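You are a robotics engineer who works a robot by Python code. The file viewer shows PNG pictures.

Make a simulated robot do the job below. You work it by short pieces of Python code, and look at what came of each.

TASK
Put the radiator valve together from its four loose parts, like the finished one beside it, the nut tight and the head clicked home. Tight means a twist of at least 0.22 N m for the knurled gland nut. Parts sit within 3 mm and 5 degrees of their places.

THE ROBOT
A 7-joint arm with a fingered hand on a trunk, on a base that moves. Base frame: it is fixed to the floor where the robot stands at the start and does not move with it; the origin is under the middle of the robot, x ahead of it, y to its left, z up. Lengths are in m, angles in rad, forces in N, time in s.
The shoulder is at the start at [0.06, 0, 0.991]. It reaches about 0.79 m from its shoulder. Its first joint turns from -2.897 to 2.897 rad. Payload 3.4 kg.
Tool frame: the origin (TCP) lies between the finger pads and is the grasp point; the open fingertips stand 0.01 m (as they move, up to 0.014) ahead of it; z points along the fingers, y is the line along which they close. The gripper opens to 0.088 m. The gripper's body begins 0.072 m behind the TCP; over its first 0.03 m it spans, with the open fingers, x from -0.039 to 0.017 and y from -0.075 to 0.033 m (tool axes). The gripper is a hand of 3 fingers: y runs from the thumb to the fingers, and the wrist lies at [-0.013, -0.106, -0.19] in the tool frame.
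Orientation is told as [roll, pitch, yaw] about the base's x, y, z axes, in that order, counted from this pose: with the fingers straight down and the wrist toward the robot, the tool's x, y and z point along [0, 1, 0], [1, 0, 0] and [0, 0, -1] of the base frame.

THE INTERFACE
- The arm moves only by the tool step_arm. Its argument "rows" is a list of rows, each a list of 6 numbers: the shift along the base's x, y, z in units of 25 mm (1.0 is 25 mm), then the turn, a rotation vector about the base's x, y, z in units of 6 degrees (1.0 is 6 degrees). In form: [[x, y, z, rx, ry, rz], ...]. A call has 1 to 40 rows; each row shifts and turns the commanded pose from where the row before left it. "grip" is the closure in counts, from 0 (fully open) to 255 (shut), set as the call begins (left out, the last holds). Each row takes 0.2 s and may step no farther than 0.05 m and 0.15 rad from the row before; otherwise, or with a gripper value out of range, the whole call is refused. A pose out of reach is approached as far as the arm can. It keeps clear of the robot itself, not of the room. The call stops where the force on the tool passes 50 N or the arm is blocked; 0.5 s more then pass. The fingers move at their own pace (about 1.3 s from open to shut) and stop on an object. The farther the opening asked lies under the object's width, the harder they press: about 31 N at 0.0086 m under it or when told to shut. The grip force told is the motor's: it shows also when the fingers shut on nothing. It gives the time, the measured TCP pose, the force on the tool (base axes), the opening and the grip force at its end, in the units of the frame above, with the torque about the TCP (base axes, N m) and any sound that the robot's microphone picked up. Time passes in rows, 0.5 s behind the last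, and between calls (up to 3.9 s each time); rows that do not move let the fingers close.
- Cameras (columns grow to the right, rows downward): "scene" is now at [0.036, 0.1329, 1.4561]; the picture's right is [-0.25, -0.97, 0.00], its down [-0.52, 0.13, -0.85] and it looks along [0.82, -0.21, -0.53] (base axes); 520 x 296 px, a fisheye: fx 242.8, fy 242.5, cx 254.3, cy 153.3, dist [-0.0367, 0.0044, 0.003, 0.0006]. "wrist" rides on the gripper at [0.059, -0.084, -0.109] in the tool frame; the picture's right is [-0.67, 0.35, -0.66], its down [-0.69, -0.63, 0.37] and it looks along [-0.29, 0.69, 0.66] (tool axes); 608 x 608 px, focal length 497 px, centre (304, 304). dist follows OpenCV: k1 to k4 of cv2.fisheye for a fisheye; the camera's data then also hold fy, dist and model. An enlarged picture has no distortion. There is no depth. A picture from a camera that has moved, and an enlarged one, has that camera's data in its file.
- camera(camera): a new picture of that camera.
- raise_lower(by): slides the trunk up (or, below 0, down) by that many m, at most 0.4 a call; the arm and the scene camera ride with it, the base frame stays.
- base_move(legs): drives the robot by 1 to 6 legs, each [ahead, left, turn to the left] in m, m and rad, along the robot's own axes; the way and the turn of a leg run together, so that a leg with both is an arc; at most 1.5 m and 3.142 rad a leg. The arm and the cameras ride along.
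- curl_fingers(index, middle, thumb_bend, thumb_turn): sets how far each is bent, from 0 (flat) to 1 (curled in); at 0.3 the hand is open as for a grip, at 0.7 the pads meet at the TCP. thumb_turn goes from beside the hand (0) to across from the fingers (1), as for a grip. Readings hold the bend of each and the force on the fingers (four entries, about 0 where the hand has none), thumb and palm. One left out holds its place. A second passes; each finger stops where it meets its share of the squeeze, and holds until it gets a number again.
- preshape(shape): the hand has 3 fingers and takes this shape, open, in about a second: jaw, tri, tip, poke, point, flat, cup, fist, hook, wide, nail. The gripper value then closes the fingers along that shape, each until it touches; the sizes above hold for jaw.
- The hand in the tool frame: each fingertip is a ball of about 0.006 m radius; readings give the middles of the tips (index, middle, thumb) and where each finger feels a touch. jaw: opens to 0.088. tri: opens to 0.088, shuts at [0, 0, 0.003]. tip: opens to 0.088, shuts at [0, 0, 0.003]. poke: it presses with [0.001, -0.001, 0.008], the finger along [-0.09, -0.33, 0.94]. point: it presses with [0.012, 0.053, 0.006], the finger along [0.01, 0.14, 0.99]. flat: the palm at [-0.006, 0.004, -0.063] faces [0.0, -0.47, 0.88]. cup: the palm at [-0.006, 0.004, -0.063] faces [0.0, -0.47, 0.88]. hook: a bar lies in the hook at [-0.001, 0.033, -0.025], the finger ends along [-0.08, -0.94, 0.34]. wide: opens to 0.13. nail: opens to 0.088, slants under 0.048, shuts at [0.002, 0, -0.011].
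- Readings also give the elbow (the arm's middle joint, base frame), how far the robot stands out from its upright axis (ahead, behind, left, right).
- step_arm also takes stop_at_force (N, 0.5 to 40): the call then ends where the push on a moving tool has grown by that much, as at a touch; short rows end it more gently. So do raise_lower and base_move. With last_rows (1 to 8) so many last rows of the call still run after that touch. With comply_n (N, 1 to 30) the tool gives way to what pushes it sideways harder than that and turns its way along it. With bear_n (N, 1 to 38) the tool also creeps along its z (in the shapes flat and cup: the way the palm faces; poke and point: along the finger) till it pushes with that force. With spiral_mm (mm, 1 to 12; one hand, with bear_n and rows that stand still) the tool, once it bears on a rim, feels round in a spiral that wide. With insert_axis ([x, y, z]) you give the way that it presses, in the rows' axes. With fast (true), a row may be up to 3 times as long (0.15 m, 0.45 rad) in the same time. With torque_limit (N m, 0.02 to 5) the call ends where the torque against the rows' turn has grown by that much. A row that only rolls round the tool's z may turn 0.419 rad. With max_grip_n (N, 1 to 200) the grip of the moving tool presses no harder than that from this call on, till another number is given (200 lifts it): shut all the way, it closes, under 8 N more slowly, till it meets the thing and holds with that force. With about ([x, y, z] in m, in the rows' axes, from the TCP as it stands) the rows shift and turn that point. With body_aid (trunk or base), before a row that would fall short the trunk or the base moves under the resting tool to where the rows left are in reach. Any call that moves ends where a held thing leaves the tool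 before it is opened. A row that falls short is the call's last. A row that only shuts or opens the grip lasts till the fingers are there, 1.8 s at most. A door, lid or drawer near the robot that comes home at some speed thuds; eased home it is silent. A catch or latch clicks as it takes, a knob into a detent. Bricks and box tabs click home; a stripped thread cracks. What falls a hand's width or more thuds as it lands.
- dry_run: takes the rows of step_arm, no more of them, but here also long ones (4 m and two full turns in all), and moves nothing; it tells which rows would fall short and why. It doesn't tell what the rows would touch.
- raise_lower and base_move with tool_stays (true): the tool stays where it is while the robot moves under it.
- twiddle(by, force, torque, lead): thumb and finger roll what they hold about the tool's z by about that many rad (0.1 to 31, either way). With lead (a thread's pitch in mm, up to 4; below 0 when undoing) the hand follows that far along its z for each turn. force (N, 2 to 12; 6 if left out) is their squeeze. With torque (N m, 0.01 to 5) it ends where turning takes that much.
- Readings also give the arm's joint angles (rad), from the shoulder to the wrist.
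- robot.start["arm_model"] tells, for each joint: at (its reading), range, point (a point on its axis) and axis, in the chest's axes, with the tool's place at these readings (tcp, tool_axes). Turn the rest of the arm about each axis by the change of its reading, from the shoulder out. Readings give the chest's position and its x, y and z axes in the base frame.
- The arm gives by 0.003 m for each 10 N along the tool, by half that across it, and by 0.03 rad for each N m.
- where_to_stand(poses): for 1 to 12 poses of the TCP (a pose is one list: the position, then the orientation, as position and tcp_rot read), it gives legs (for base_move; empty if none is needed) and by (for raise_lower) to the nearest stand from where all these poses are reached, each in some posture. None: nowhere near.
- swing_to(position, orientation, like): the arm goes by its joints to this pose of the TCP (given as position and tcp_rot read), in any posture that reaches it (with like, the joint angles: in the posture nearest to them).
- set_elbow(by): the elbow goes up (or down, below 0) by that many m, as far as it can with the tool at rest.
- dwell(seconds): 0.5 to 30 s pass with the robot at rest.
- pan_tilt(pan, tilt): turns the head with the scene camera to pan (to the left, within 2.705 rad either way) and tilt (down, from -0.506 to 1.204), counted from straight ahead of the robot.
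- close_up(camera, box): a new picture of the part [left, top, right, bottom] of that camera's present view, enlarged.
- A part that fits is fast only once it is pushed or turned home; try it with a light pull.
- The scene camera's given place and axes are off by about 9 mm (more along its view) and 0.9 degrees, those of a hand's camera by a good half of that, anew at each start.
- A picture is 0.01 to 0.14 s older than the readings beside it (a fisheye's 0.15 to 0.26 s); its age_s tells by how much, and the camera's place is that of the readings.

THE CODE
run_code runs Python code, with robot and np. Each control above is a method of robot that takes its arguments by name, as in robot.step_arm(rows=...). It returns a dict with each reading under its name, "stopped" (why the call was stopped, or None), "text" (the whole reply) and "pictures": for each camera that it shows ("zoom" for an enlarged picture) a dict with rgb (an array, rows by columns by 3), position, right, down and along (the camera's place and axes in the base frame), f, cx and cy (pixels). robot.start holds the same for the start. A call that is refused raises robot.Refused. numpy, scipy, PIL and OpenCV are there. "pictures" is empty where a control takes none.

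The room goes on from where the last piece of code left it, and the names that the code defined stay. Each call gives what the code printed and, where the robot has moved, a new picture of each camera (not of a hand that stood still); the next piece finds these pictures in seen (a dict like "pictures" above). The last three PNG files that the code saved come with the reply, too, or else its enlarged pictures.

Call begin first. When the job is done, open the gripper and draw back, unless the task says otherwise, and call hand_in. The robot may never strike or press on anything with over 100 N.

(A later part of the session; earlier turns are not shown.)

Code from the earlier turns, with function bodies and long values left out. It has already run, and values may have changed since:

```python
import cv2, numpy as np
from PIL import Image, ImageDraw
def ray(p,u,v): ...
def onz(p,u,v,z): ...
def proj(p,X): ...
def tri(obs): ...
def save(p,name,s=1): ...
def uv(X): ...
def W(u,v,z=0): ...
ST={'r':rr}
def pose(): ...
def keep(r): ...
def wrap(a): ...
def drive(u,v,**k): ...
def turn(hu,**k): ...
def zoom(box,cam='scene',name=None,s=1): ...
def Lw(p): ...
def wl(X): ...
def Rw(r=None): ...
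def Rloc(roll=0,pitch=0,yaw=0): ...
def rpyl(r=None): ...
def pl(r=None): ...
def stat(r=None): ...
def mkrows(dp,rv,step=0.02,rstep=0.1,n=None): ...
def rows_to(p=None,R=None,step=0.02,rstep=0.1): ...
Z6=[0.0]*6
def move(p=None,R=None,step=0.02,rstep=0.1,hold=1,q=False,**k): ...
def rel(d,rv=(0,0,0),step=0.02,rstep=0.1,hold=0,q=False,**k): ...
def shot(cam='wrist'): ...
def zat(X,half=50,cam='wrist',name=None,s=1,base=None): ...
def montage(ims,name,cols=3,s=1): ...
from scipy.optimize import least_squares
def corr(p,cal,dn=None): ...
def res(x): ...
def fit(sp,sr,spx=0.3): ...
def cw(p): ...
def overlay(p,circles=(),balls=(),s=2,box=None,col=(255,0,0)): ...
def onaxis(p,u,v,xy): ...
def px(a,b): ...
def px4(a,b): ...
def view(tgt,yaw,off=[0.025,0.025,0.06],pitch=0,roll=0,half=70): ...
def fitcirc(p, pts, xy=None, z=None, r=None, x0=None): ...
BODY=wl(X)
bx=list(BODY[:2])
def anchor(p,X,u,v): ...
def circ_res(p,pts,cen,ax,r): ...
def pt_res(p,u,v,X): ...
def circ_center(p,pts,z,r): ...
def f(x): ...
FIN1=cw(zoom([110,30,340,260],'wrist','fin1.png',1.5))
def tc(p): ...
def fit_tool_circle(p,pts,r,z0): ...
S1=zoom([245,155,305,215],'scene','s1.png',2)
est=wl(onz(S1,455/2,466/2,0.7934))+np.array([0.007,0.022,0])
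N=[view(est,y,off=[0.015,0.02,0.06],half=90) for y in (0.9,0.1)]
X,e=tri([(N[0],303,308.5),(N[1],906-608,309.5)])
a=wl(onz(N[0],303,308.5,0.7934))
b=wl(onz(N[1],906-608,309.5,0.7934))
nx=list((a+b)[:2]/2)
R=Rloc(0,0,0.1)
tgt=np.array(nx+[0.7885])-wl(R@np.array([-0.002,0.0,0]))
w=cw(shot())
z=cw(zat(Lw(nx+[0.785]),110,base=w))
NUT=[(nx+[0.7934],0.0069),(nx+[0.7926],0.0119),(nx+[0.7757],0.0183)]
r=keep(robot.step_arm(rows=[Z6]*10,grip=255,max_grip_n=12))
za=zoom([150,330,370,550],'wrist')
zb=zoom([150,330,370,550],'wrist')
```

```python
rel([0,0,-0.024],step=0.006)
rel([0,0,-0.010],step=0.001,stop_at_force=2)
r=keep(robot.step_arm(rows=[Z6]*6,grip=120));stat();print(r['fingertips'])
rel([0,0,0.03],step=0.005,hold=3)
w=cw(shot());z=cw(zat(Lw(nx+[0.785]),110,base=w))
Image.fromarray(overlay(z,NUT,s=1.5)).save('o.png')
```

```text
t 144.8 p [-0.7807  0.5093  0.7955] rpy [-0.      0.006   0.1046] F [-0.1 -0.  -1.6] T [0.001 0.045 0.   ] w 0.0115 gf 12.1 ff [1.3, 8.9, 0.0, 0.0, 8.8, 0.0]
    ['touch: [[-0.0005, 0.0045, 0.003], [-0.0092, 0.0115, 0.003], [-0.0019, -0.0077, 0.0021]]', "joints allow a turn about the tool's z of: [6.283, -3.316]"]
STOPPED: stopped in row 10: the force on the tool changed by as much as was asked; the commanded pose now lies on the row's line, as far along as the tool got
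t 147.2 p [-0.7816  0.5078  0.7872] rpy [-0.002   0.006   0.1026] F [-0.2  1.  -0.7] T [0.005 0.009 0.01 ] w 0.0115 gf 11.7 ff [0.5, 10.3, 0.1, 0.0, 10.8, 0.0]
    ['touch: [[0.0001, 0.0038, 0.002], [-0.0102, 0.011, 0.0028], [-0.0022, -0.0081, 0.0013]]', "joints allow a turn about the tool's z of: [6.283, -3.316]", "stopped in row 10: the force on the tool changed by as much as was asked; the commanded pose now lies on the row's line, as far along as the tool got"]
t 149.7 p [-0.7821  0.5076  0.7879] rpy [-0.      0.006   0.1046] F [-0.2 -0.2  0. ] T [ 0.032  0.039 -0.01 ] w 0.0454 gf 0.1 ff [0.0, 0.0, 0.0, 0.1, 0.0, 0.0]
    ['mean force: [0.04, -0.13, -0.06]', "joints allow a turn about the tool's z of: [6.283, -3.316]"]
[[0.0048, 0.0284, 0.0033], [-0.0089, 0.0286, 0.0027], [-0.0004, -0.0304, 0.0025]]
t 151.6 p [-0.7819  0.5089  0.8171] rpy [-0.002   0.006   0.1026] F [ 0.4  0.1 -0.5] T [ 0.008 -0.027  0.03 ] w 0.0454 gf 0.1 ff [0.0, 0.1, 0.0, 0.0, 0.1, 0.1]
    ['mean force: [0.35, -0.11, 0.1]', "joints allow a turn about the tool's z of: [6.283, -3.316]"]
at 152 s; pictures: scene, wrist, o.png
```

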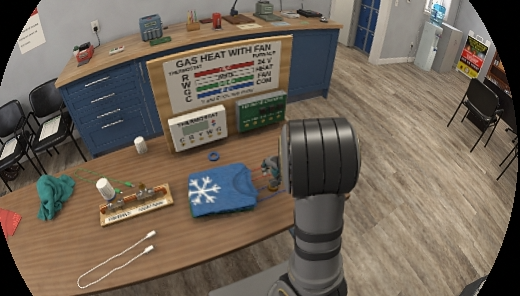

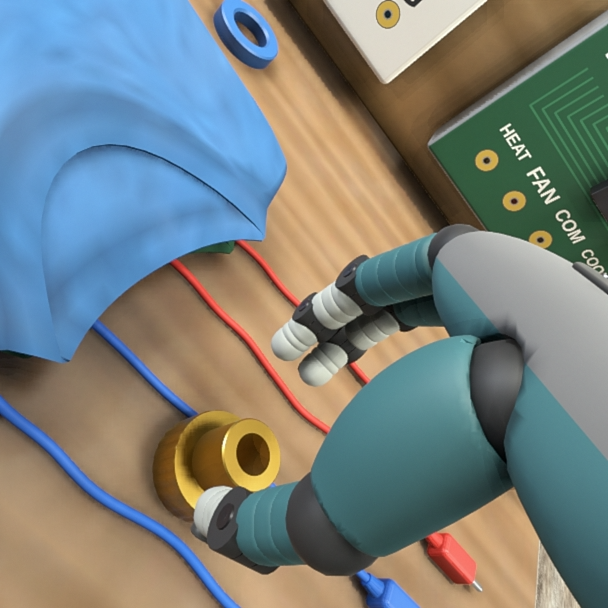

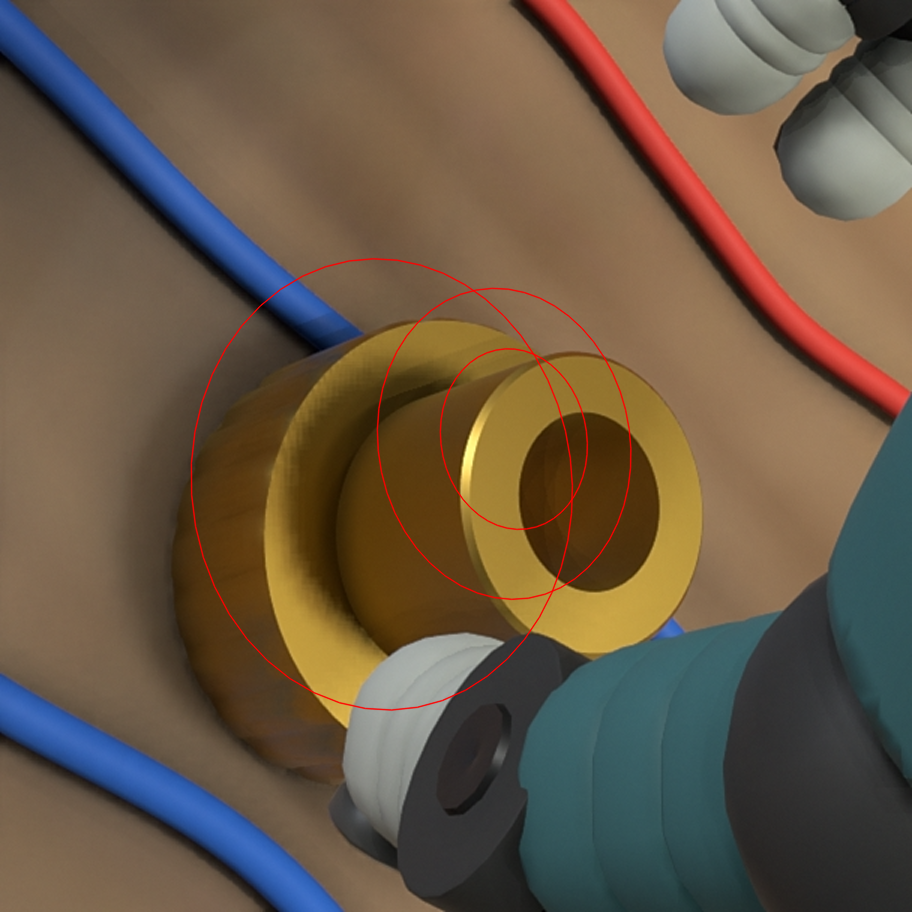

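```python
c=onz(tc(z),589.5/1.5,502/1.5,0.8175-0.7934);print(c,wl(onz(z,589.5/1.5,502/1.5,0.7934)))
d=wl(Rw()@(c-np.array([-0.001,0,-0.0055])));print(d)
rel([d[0],d[1],0],hold=1)
rel([0,0,d[2]],step=0.004,stop_at_force=3)
r=keep(robot.step_arm(rows=[Z6]*5,grip=175,max_grip_n=200));stat();print(r['fingertips'])
za=zoom([170,330,390,550],'wrist')
r=keep(robot.step_arm(rows=[Z6]*5,grip=203));stat();print(r['fingertips'])
zb=zoom([170,330,390,550],'wrist')
montage([za['rgb'],zb['rgb']],'m.png',2,1.3)
```

```text
[-0.0106 -0.0003  0.0241] [-0.7807  0.4978  0.7934]
[ 0.0005 -0.0096 -0.0296]
t 152.3 p [-0.7822  0.4986  0.8179] rpy [-0.      0.006   0.1046] F [ 0.5  0.5 -0.8] T [ 0.009  0.018 -0.02 ] w 0.0454 gf 0.0 ff [0.0, 0.1, 0.1, 0.0, 0.1, 0.0]
    ["joints allow a turn about the tool's z of: [6.283, -3.316]"]
t 154.3 p [-0.7817  0.4983  0.7877] rpy [-0.      0.006   0.1046] F [-0.2  0.5 -0.5] T [0.036 0.026 0.04 ] w 0.0454 gf 0.0 ff [0.0, 0.0, 0.0, 0.1, 0.0, 0.0]
    ["joints allow a turn about the tool's z of: [6.283, -3.316]"]
t 156.0 p [-0.7818  0.4981  0.7879] rpy [-0.      0.006   0.1046] F [-0.1 -0.4  0.4] T [-0.014 -0.004  0.02 ] w 0.029 gf 0.1 ff [0.0, 0.0, 0.0, 0.0, 0.0, 0.0]
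    ['mean force: [0.01, -0.06, 0.03]', "joints allow a turn about the tool's z of: [6.283, -3.316]"]
[[0.0047, 0.02, 0.0025], [-0.0098, 0.0198, 0.0022], [-0.0008, -0.0199, 0.0024]]
t 158.0 p [-0.7817  0.4981  0.7878] rpy [-0.002   0.006   0.1026] F [ 0.  -0.1 -0.1] T [ 0.004 -0.014 -0.03 ] w 0.0206 gf 6.1 ff [2.4, 2.5, 0.0, 0.0, 4.4, 0.0]
    ['mean force: [-0.15, 0.17, 0.06]', 'touch: [[0.0035, 0.0111, 0.0032], [-0.0076, 0.0118, 0.0026], [0.0, -0.0113, 0.0019]]', "joints allow a turn about the tool's z of: [6.283, -3.316]"]
[[0.0048, 0.0152, 0.0036], [-0.0087, 0.015, 0.0028], [0.0002, -0.0163, 0.0011]]
at 158 s; pictures: scene, wrist, m.png
```

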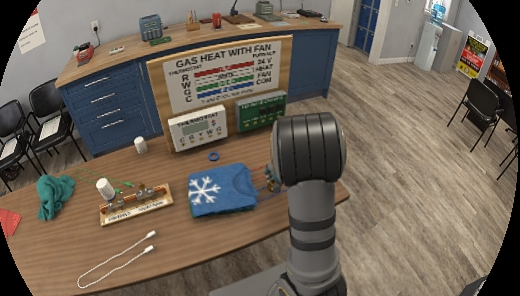

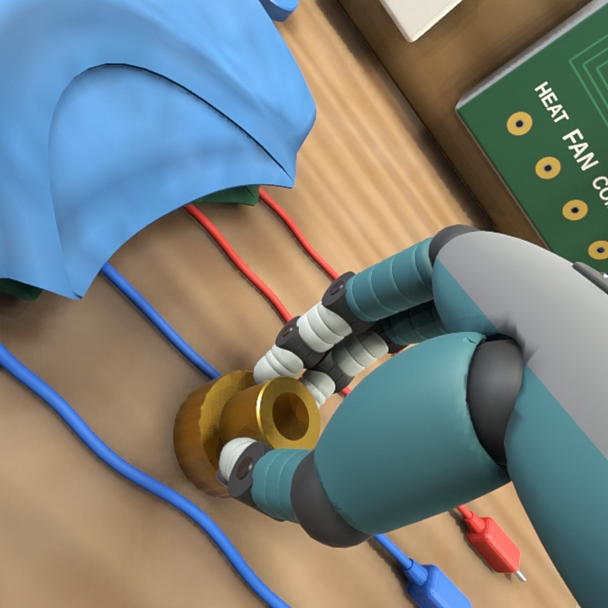

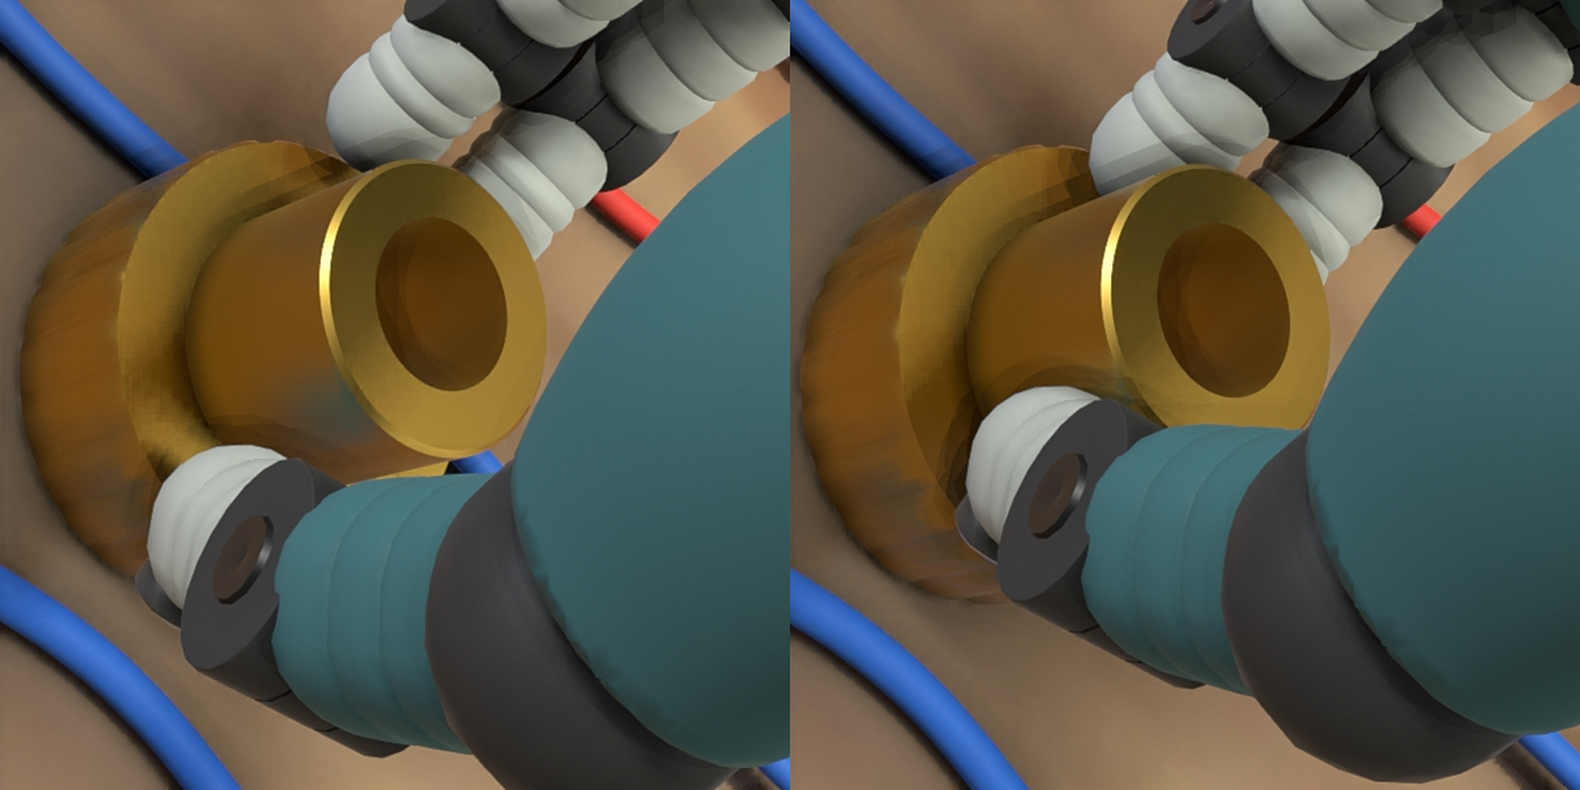

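```python
r=keep(robot.step_arm(rows=[Z6]*5,grip=212));stat();print(r['fingertips'])
za=zoom([170,330,390,550],'wrist')
rel([0,0,0.015],step=0.003,hold=3);print(ST['r']['fingertips'])
keep(robot.dwell(seconds=4));stat()
zb=zoom([170,330,390,550],'wrist')
montage([za['rgb'],zb['rgb']],'m.png',2,1.3)
```

```text
t 159.4 p [-0.7817  0.4983  0.788 ] rpy [-0.      0.006   0.1046] F [ 0.8  0.5 -0.2] T [0.023 0.022 0.   ] w 0.0185 gf 8.5 ff [4.7, 4.3, 0.1, 0.0, 7.7, 0.0]
    ['mean force: [0.01, -0.14, 0.28]', 'touch: [[0.0021, 0.0113, 0.003], [-0.0068, 0.0108, 0.0024], [-0.0003, -0.0114, 0.0012]]', "joints allow a turn about the tool's z of: [6.283, -3.316]"]
[[0.0052, 0.0135, 0.0025], [-0.0092, 0.0151, 0.0032], [-0.0006, -0.0149, 0.0014]]
t 161.6 p [-0.782   0.4973  0.8019] rpy [-0.      0.006   0.1046] F [ 0.1 -0.7 -1. ] T [ 0.013 -0.018  0.02 ] w 0.0183 gf 11.8 ff [6.2, 4.8, 0.0, 0.1, 9.8, 0.1]
    ['mean force: [-0.14, 0.07, -1.25]', 'touch: [[0.0037, 0.0107, 0.0025], [-0.0076, 0.011, 0.0028], [-0.0001, -0.0115, 0.0018]]', "joints allow a turn about the tool's z of: [6.283, -3.316]"]
[[0.0052, 0.0135, 0.0025], [-0.0096, 0.0157, 0.0033], [-0.0006, -0.0149, 0.0014]]
t 165.6 p [-0.782   0.4973  0.8019] rpy [-0.      0.006   0.1046] F [ 0.1 -0.4 -1.1] T [-0.014 -0.004  0.02 ] w 0.0178 gf 10.6 ff [5.4, 4.8, 0.0, 0.0, 9.3, 0.0]
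    ['mean force: [-0.08, 0.1, -1.33]', 'touch: [[0.0048, 0.0105, 0.0032], [-0.007, 0.0127, 0.0047], [0.0001, -0.0109, 0.002]]']
at 166 s; pictures: scene, wrist, m.png
```

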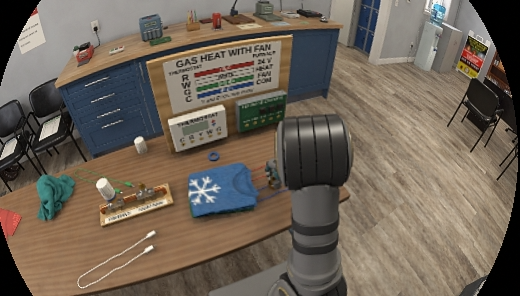

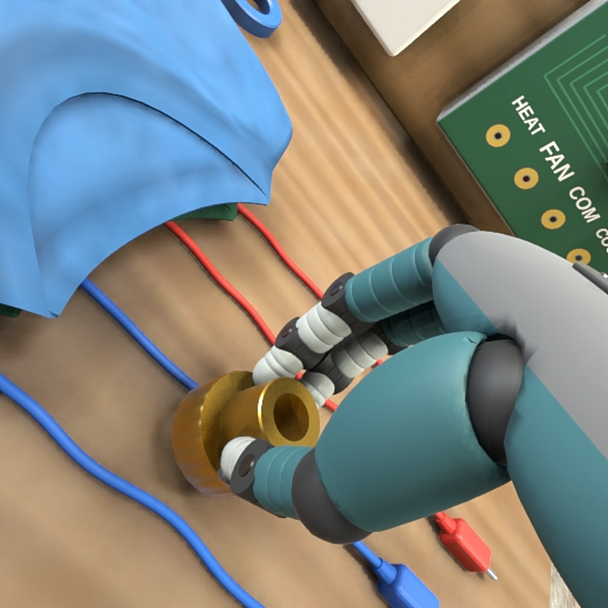

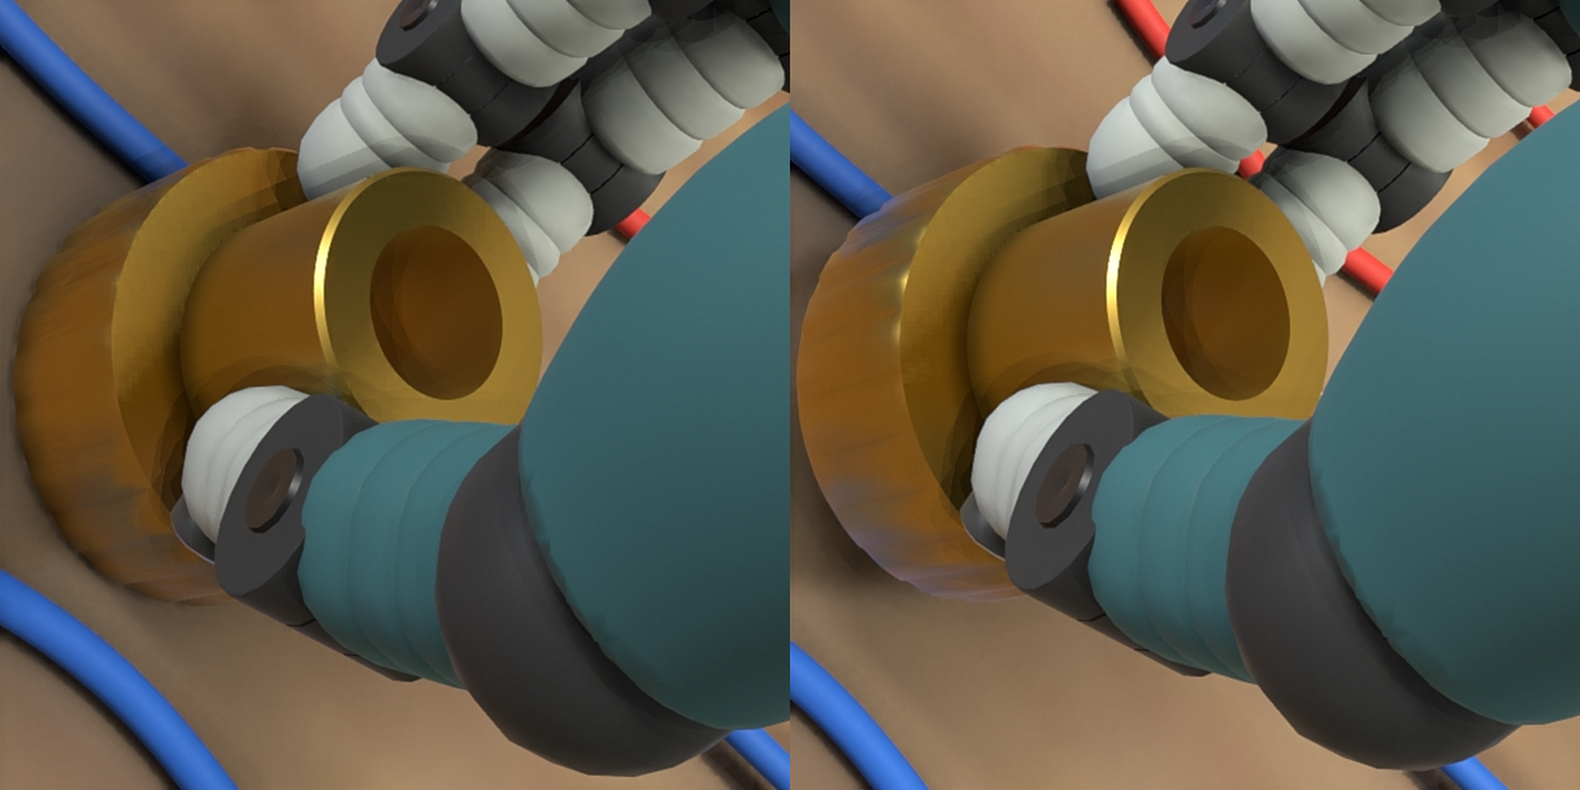

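```python
move([-0.74,0.47,0.96],Rloc(0,0,0.6),step=0.015)
drive(1.17,-1.05)
stat();print(ST['r']['stands out'])
NT=onz(tc(zb),(1226-790)/1.3,313/1.3,-0.0057);print('nut top in tool',NT)
def tcp_for(X,R,off): return np.array(X)-wl(R@np.array(off))
R=Rloc(0,0,1.2)
move(tcp_for(bx+[0.912],R,NT),R,step=0.01,hold=3)
print(ST['r']['joint angles'],wl(ST['r']['elbow']),ST['r']['fingertips'])
keep(robot.pan_tilt(pan=-0.55,tilt=0.85))
S1=zat(Lw(BODY+[0,0,0.04]),25,'scene','s1.png',2)
W1=cw(zat(Lw(BODY+[0,0,0.04]),130,base=cw(shot()),name='w1.png',s=1.5))
```

```text
t 168.5 p [-0.7395  0.4694  0.9634] rpy [ 0.001  -0.002   0.5986] F [ 0.7  0.7 -2.1] T [ 0.013 -0.018  0.02 ] w 0.0178 gf 10.8 ff [5.5, 5.0, 0.0, 0.1, 9.4, 0.0]
    ['touch: [[0.0029, 0.0105, 0.0027], [-0.0069, 0.0125, 0.0035], [0.0001, -0.0105, 0.0027]]', "joints allow a turn about the tool's z of: [0.873, -1.222]"]
at [ 1.1709 -1.0579  0.    ] -3.1319999999999997
t 171.2 p [-0.6887  0.9016  0.9622] rpy [ 0.001  -0.001   0.5986] F [-0.4  0.1 -1.5] T [ 0.024  0.044 -0.02 ] w 0.0178 gf 10.8 ff [5.5, 5.0, 0.0, 0.0, 9.3, 0.0]
    ['touch: [[0.0034, 0.0111, 0.0024], [-0.0074, 0.0122, 0.004], [-0.0006, -0.011, 0.002]]']
[0.53, 0.274, 0.278, 0.286]
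nut top in tool [-0.0006 -0.0008 -0.0057]
t 173.4 p [-0.6738  0.9139  0.9051] rpy [ 0.001  -0.001   1.1956] F [ 1.2  0.4 -1.1] T [ 0.026 -0.014 -0.01 ] w 0.0183 gf 12.6 ff [7.1, 6.1, 0.0, 0.0, 11.7, 0.0]
    ['mean force: [0.05, 0.08, -1.13]', 'touch: [[0.0037, 0.0111, 0.0033], [-0.0064, 0.0122, 0.0035], [0.0002, -0.0105, 0.0026]]', "joints allow a turn about the tool's z of: [4.014, -0.873]"]
[0.223, 0.667, -0.483, 1.342, 0.918, 1.477, -2.054] [-0.9334  1.0007  1.176 ] [[0.0052, 0.0135, 0.0025], [-0.0092, 0.0144, 0.0033], [0.0012, -0.0143, 0.0026]]
at 174 s; pictures: scene, wrist, s1.png, w1.png
```

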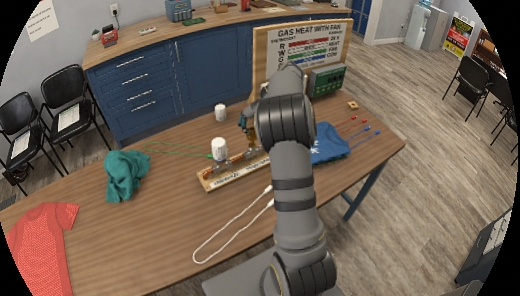

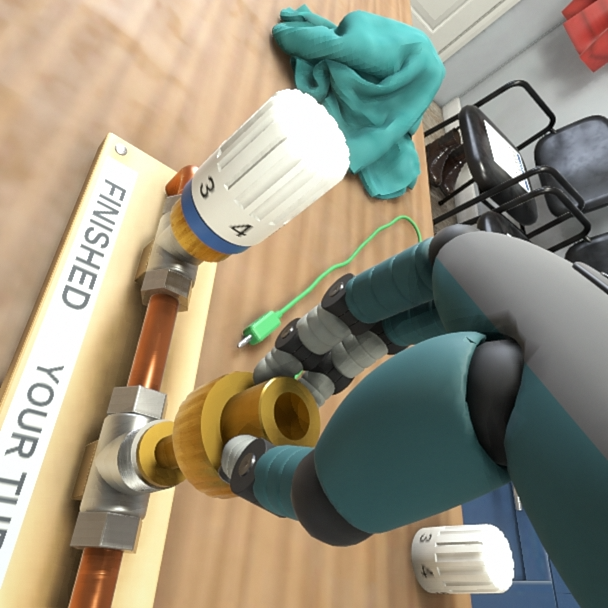

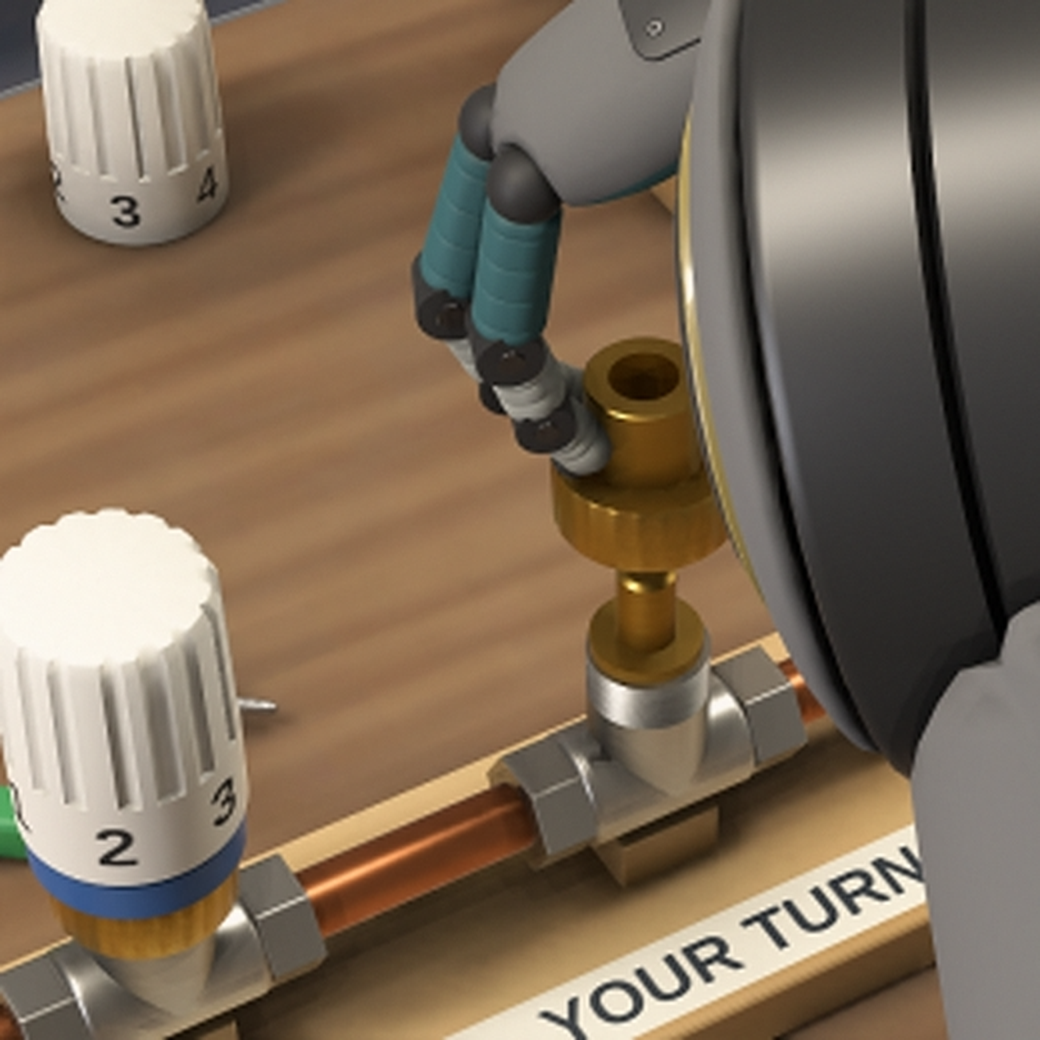

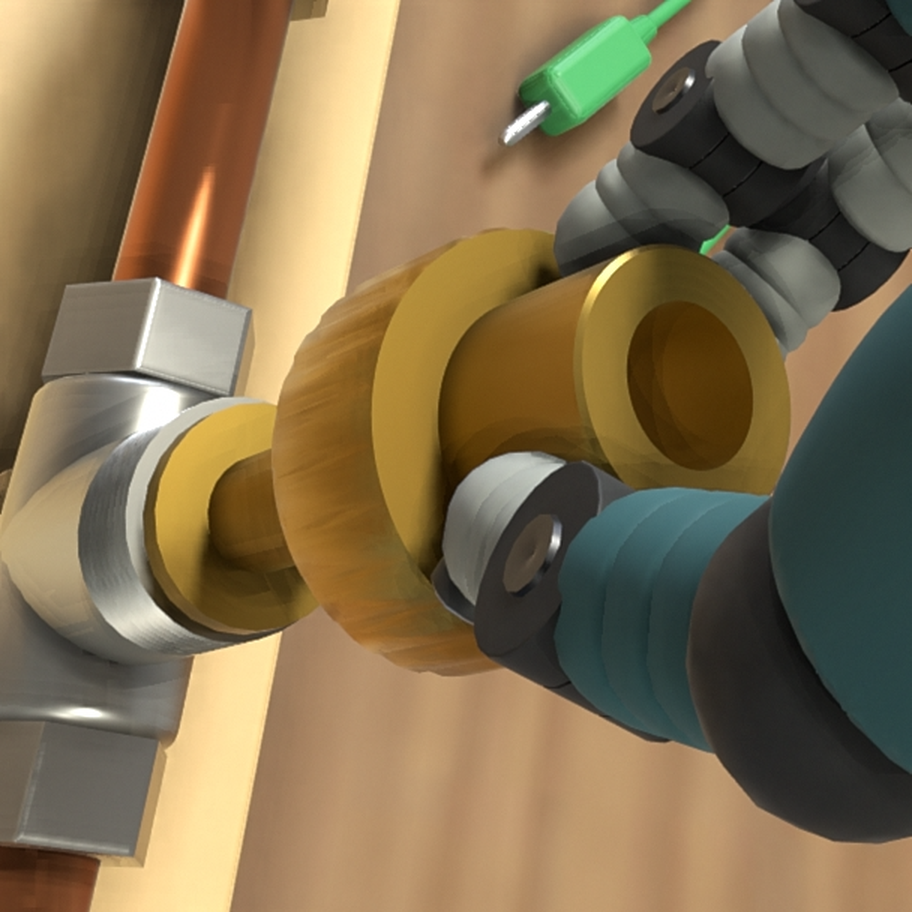

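```python
cW,e=circ_center(W1,np.array([(125,520),(146,590),(200,637),(165,425),(240,397),(135,470)])/1.5,BODY[2],0.0129);print(cW,e)
cS,e=circ_center(S1,np.array([(586,645),(710,643),(648,690),(602,676),(695,675)])/2,BODY[2],0.0129);print(cS,e)
Wq=dict(W1);Wq['position']=W1['position']+Lw(BODY-cW);Sq=dict(S1);Sq['position']=S1['position']+Lw(BODY-cS)
def f(x):
    P=x[:3];ax=np.array([x[3],x[4],1]);ax/=np.linalg.norm(ax)
    r=pt_res(Sq,643/2,377/2,P)+pt_res(Wq,690/1.5,385/1.5,P)
    r+=circ_res(Wq,np.array([(372,420),(400,298),(500,228),(400,535)])/1.5,P-0.0177*ax,ax,0.0183)
    r+=circ_res(Wq,np.array([(272,450),(298,560),(370,648),(290,365)])/1.5,P-0.0346*ax,ax,0.0183)
    r+=circ_res(Sq,np.array([(645,571),(556,515),(590,559),(700,558)])/2,P-0.0346*ax,ax,0.0183)
    return np.array(r)*1000
so=least_squares(f,np.r_[bx,0.911,0,0],x_scale=0.001);print(so.x,so.fun.round(2))
P=so.x[:3];ax=np.array([so.x[3],so.x[4],1]);ax/=np.linalg.norm(ax);print('top',P-BODY,'bottom-body',P-0.0346*ax-BODY)
print(wl(onz(Wq,690/1.5,385/1.5,pl()[2]+0.0057))-BODY)
```

```text
[-0.6749  0.9161  0.8384] [ 0.05 -0.12  0.02  0.04 -0.08  0.01]
[-0.6827  0.8917  0.8384] [ 0.01 -0.   -0.11  0.08  0.09]
[-0.6722  0.9144  0.9116  0.0024 -0.0044] [-0.66 -0.39 -0.4   0.04  0.1   0.08  0.44  0.45 -0.2   0.44  0.12 -0.18
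  0.11  0.22 -0.3   0.07  0.19 -0.46]
top [ 0.0016 -0.001   0.0732] bottom-body [ 0.0015 -0.0009  0.0386]
[ 0.002  -0.0008  0.0725]
at 174 s; pictures: none, as the robot has not moved
```

```python
rel([-0.0016,0.001,-0.015],step=0.004,hold=2)
rel([0,0,-0.032],step=0.0015,stop_at_force=3.5)
keep(robot.dwell(seconds=0.6));stat()
S1=zat(Lw(BODY+[0,0,0.01]),25,'scene','s1.png',2)
W1=cw(zat(Lw(BODY+[0,0,0.01]),110,base=cw(shot()),name='w1.png',s=1.5))
```

```text
t 175.7 p [-0.6749  0.917   0.8905] rpy [ 0.001  -0.001   1.1956] F [-0.6 -0.1 -0.9] T [-0.009 -0.018 -0.01 ] w 0.018 gf 11.5 ff [6.4, 5.4, 0.0, 0.1, 9.8, 0.0]
    ['mean force: [0.19, -0.38, -1.59]', 'touch: [[0.0031, 0.0113, 0.0028], [-0.0074, 0.0114, 0.0035], [0.0002, -0.0112, 0.0023]]', "joints allow a turn about the tool's z of: [4.014, -1.047]"]
STOPPED: stopped in row 20: the force on the tool changed by as much as was asked; the commanded pose now lies on the row's line, as far along as the tool got
t 180.2 p [-0.6757  0.9154  0.8653] rpy [ 0.001  -0.001   1.1956] F [-0.2 -0.4 -0.5] T [ 0.    0.   -0.03] w 0.0178 gf 11.1 ff [4.8, 4.4, 0.0, 0.1, 9.3, 0.0]
    ['touch: [[0.0032, 0.0098, 0.0022], [-0.0066, 0.0111, 0.0045], [0.0, -0.0107, 0.0019]]', "joints allow a turn about the tool's z of: [4.189, -1.222]", "stopped in row 20: the force on the tool changed by as much as was asked; the commanded pose now lies on the row's line, as far along as the tool got"]
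t 180.8 p [-0.6753  0.9154  0.8651] rpy [ 0.001  -0.001   1.1956] F [-2.5 -0.6  1.1] T [0.018 0.013 0.03 ] w 0.0179 gf 10.6 ff [5.1, 3.6, 0.1, 0.0, 10.1, 0.1]
    ['mean force: [0.56, 1.37, -0.3]', 'touch: [[0.0028, 0.0093, 0.0028], [-0.0068, 0.0111, 0.0033], [0.0011, -0.0115, 0.002]]']
at 181 s; pictures: scene, wrist, s1.png, w1.png
```

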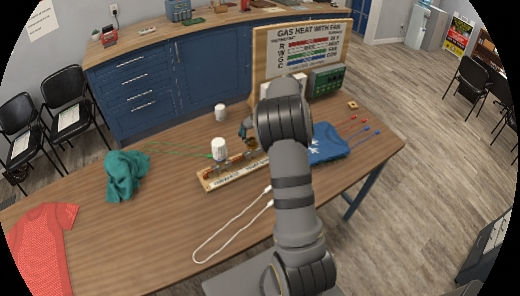

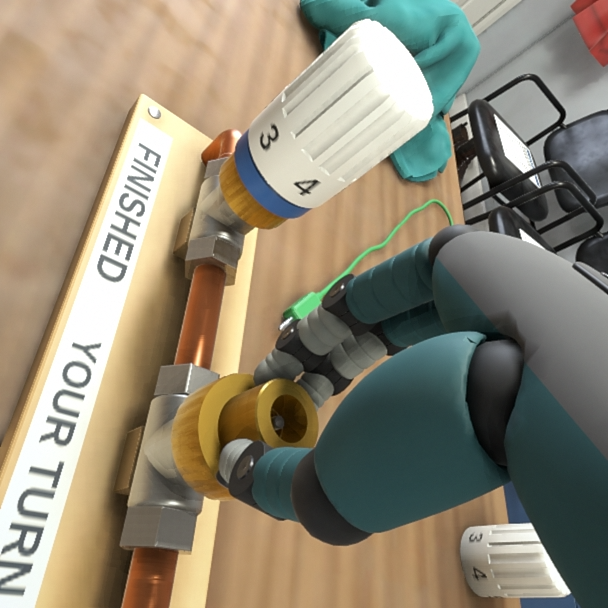

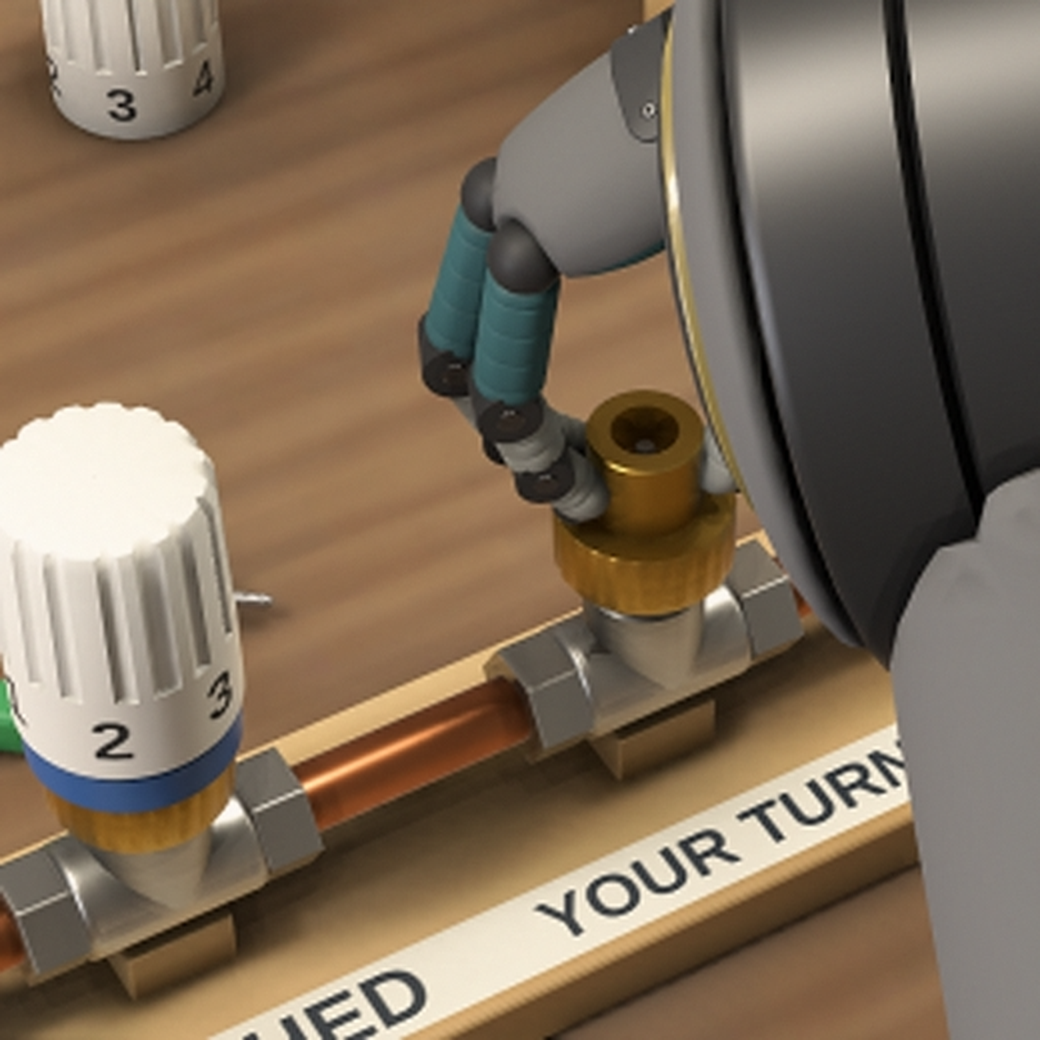

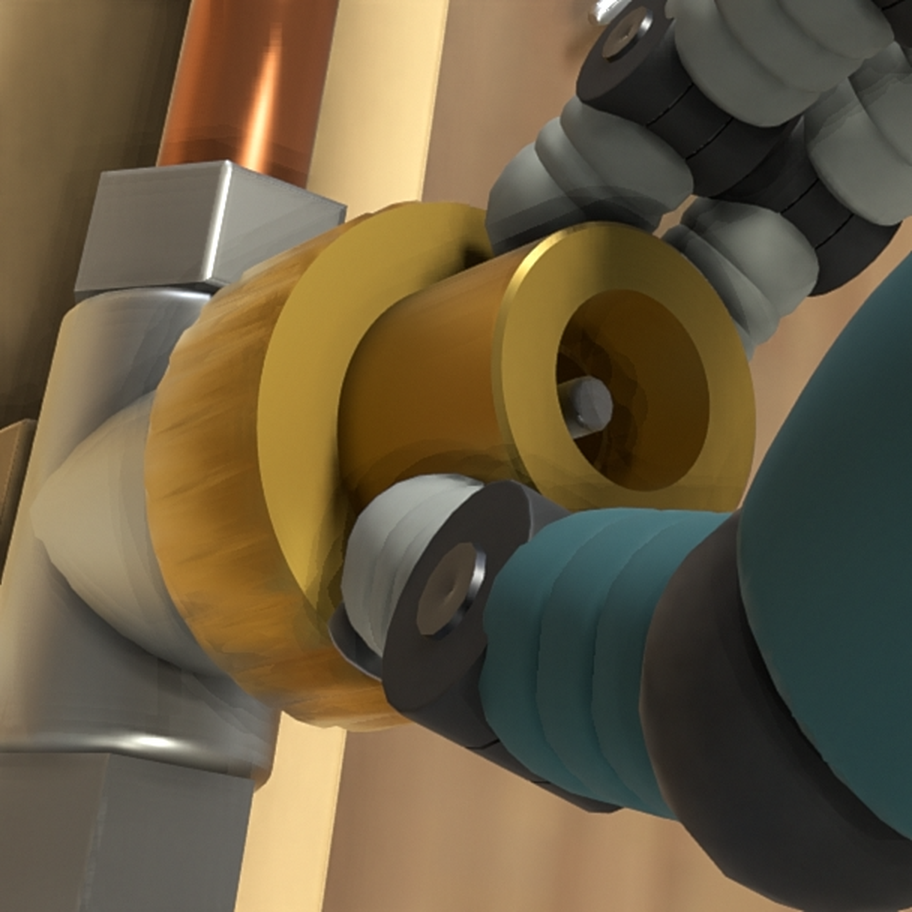

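```python
wv=cw(shot())
FIN2=cw(zoom([205,10,445,250],'wrist','fin2.png',1.5))
def spin(ang,rstep=0.14,about=None,dz=0,**k):
    n=int(np.ceil(abs(ang)/rstep))
    rows=[[0,0,dz/n/0.025,0,0,float(ang/n/np.radians(6))]]*n
    if about is not None: k['about']=[float(a) for a in Rw()@np.array(about)]
    r=keep(robot.step_arm(rows=rows,**k));stat();return r
NC=np.array([-0.0008,-0.0005,0])
r=spin(-1.3,about=NC,bear_n=3,torque_limit=0.15)
print(r['fingertips'],r['joint angles'])
W1=cw(zat(Lw(BODY+[0,0,0.01]),110,base=cw(shot()),name='w1.png',s=1.5))
```

```text
t 183.4 p [-0.6745  0.916   0.8647] rpy [ 0.003  -0.002  -0.1024] F [-0.4  3.6  0.4] T [-0.001 -0.045  0.04 ] w 0.018 gf 12.6 ff [6.8, 4.0, 0.0, 0.1, 10.5, 0.0]
    ['touch: [[0.0031, 0.0113, 0.0029], [-0.0073, 0.011, 0.0021], [0.0, -0.0114, 0.0021]]', "joints allow a turn about the tool's z of: [2.793, -2.443]"]
[[0.0049, 0.0138, 0.0023], [-0.0093, 0.014, 0.0027], [0.0014, -0.0155, 0.002]] [-0.14, 0.326, -0.616, 2.012, 1.063, 0.41, -1.18]
at 183 s; pictures: scene, wrist, fin2.png, w1.png
```

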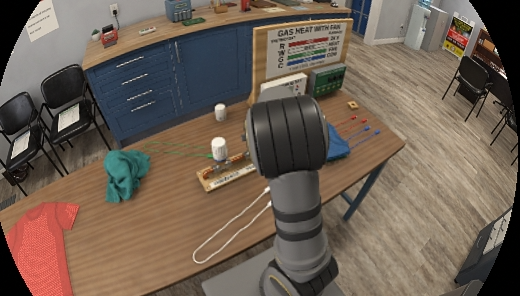

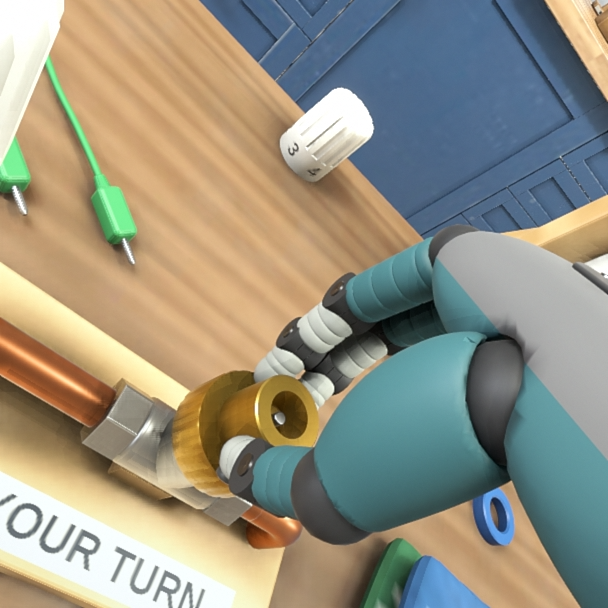

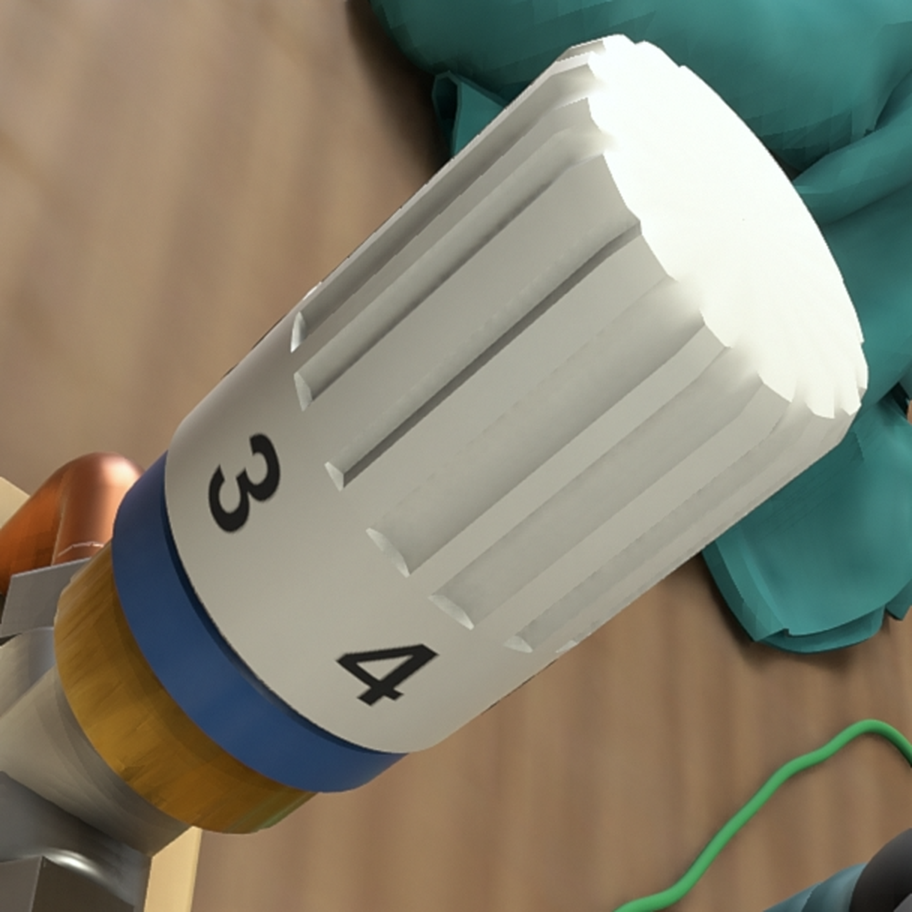

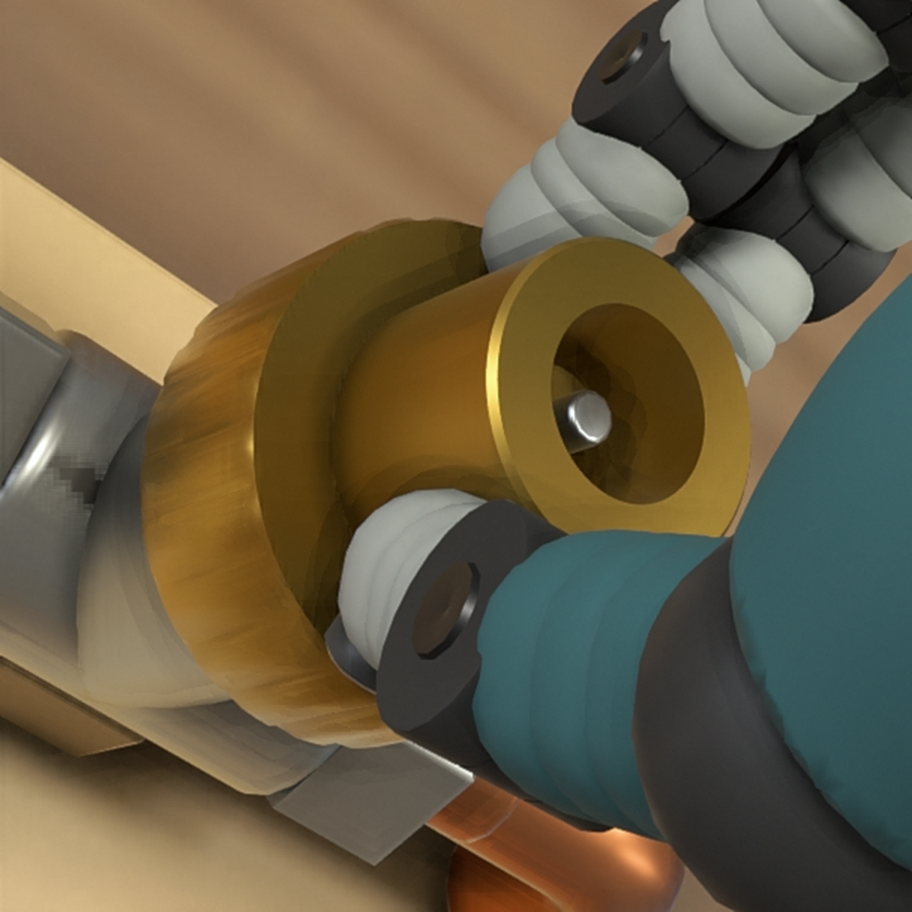

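```python
def f(x):
    c=x[:2];up=np.array([0,0,1.]);C=lambda z:np.r_[c,z]
    r=pt_res(FIN1,728/1.5,242/1.5,C(x[2]))+pt_res(FIN2,744/1.5,219/1.5,C(x[2]))
    r+=circ_res(FIN1,np.array([(113,645),(140,725),(210,797),(310,840)])/1.5,C(x[3]),up,0.0183)
    r+=circ_res(FIN2,np.array([(54,630),(80,720),(150,795),(230,833)])/1.5,C(x[3]),up,0.0183)
    r+=circ_res(FIN1,np.array([(154,565),(185,665),(270,757),(385,802)])/1.5,C(x[4]),up,x[6])
    r+=circ_res(FIN2,np.array([(112,540),(140,645),(220,743),(325,793)])/1.5,C(x[4]),up,x[6])
    r+=circ_res(FIN1,np.array([(195,495),(225,603),(320,712),(440,763)])/1.5,C(x[5]),up,x[7])
    r+=circ_res(FIN2,np.array([(165,475),(195,585),(290,705),(390,751)])/1.5,C(x[5]),up,x[7])
    return np.array(r)*1000
so=least_squares(f,[-0.671,1.035,0.915,0.828,0.845,0.855,0.021,0.021],x_scale=0.001);print(so.x,so.fun.round(2))
FINX=so.x.copy()
def nutdepth(p,bore,pin):
    q=tc(p);c=onz(q,bore[0],bore[1],-0.0057)
    o,d=ray(q,*pin);t=((c[:2]-o[:2])@d[:2])/(d[:2]@d[:2]);return c,(o+t*d)[2]-c[2]
print(nutdepth(W1,(628.5/1.5,403.5/1.5),(591/1.5,418/1.5)))
r=keep(robot.step_arm(rows=[Z6]*4,grip=140));stat()
W1=cw(zoom([170,320,390,540],'wrist','w1.png',1.5))
```

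```text
[-0.6764  1.0335  0.9146  0.8283  0.8445  0.8556  0.0219  0.0227] [-0.1   0.21  0.24  0.08 -0.13 -0.24  0.54 -0.25 -0.85  0.48  0.51  0.31
 -0.38  0.42 -0.07 -0.08 -0.1   0.13 -0.01  0.12 -0.02  0.04  0.01 -0.19
 -0.13  0.2   0.05 -0.03  0.2  -0.12]
(array([ 0.0003, -0.0007, -0.0057]), np.float64(0.0040617728129183905))
t 185.7 p [-0.6746  0.916   0.8646] rpy [ 0.003  -0.001  -0.1004] F [-0.3  0.7  0.4] T [ 0.008 -0.027  0.01 ] w 0.0388 gf 0.2 ff [0.0, 0.0, 0.0, 0.0, 0.0, 0.0]
    ['mean force: [0.54, -0.5, 0.13]', "joints allow a turn about the tool's z of: [2.793, -2.443]"]
at 186 s; pictures: scene, wrist, w1.png
```

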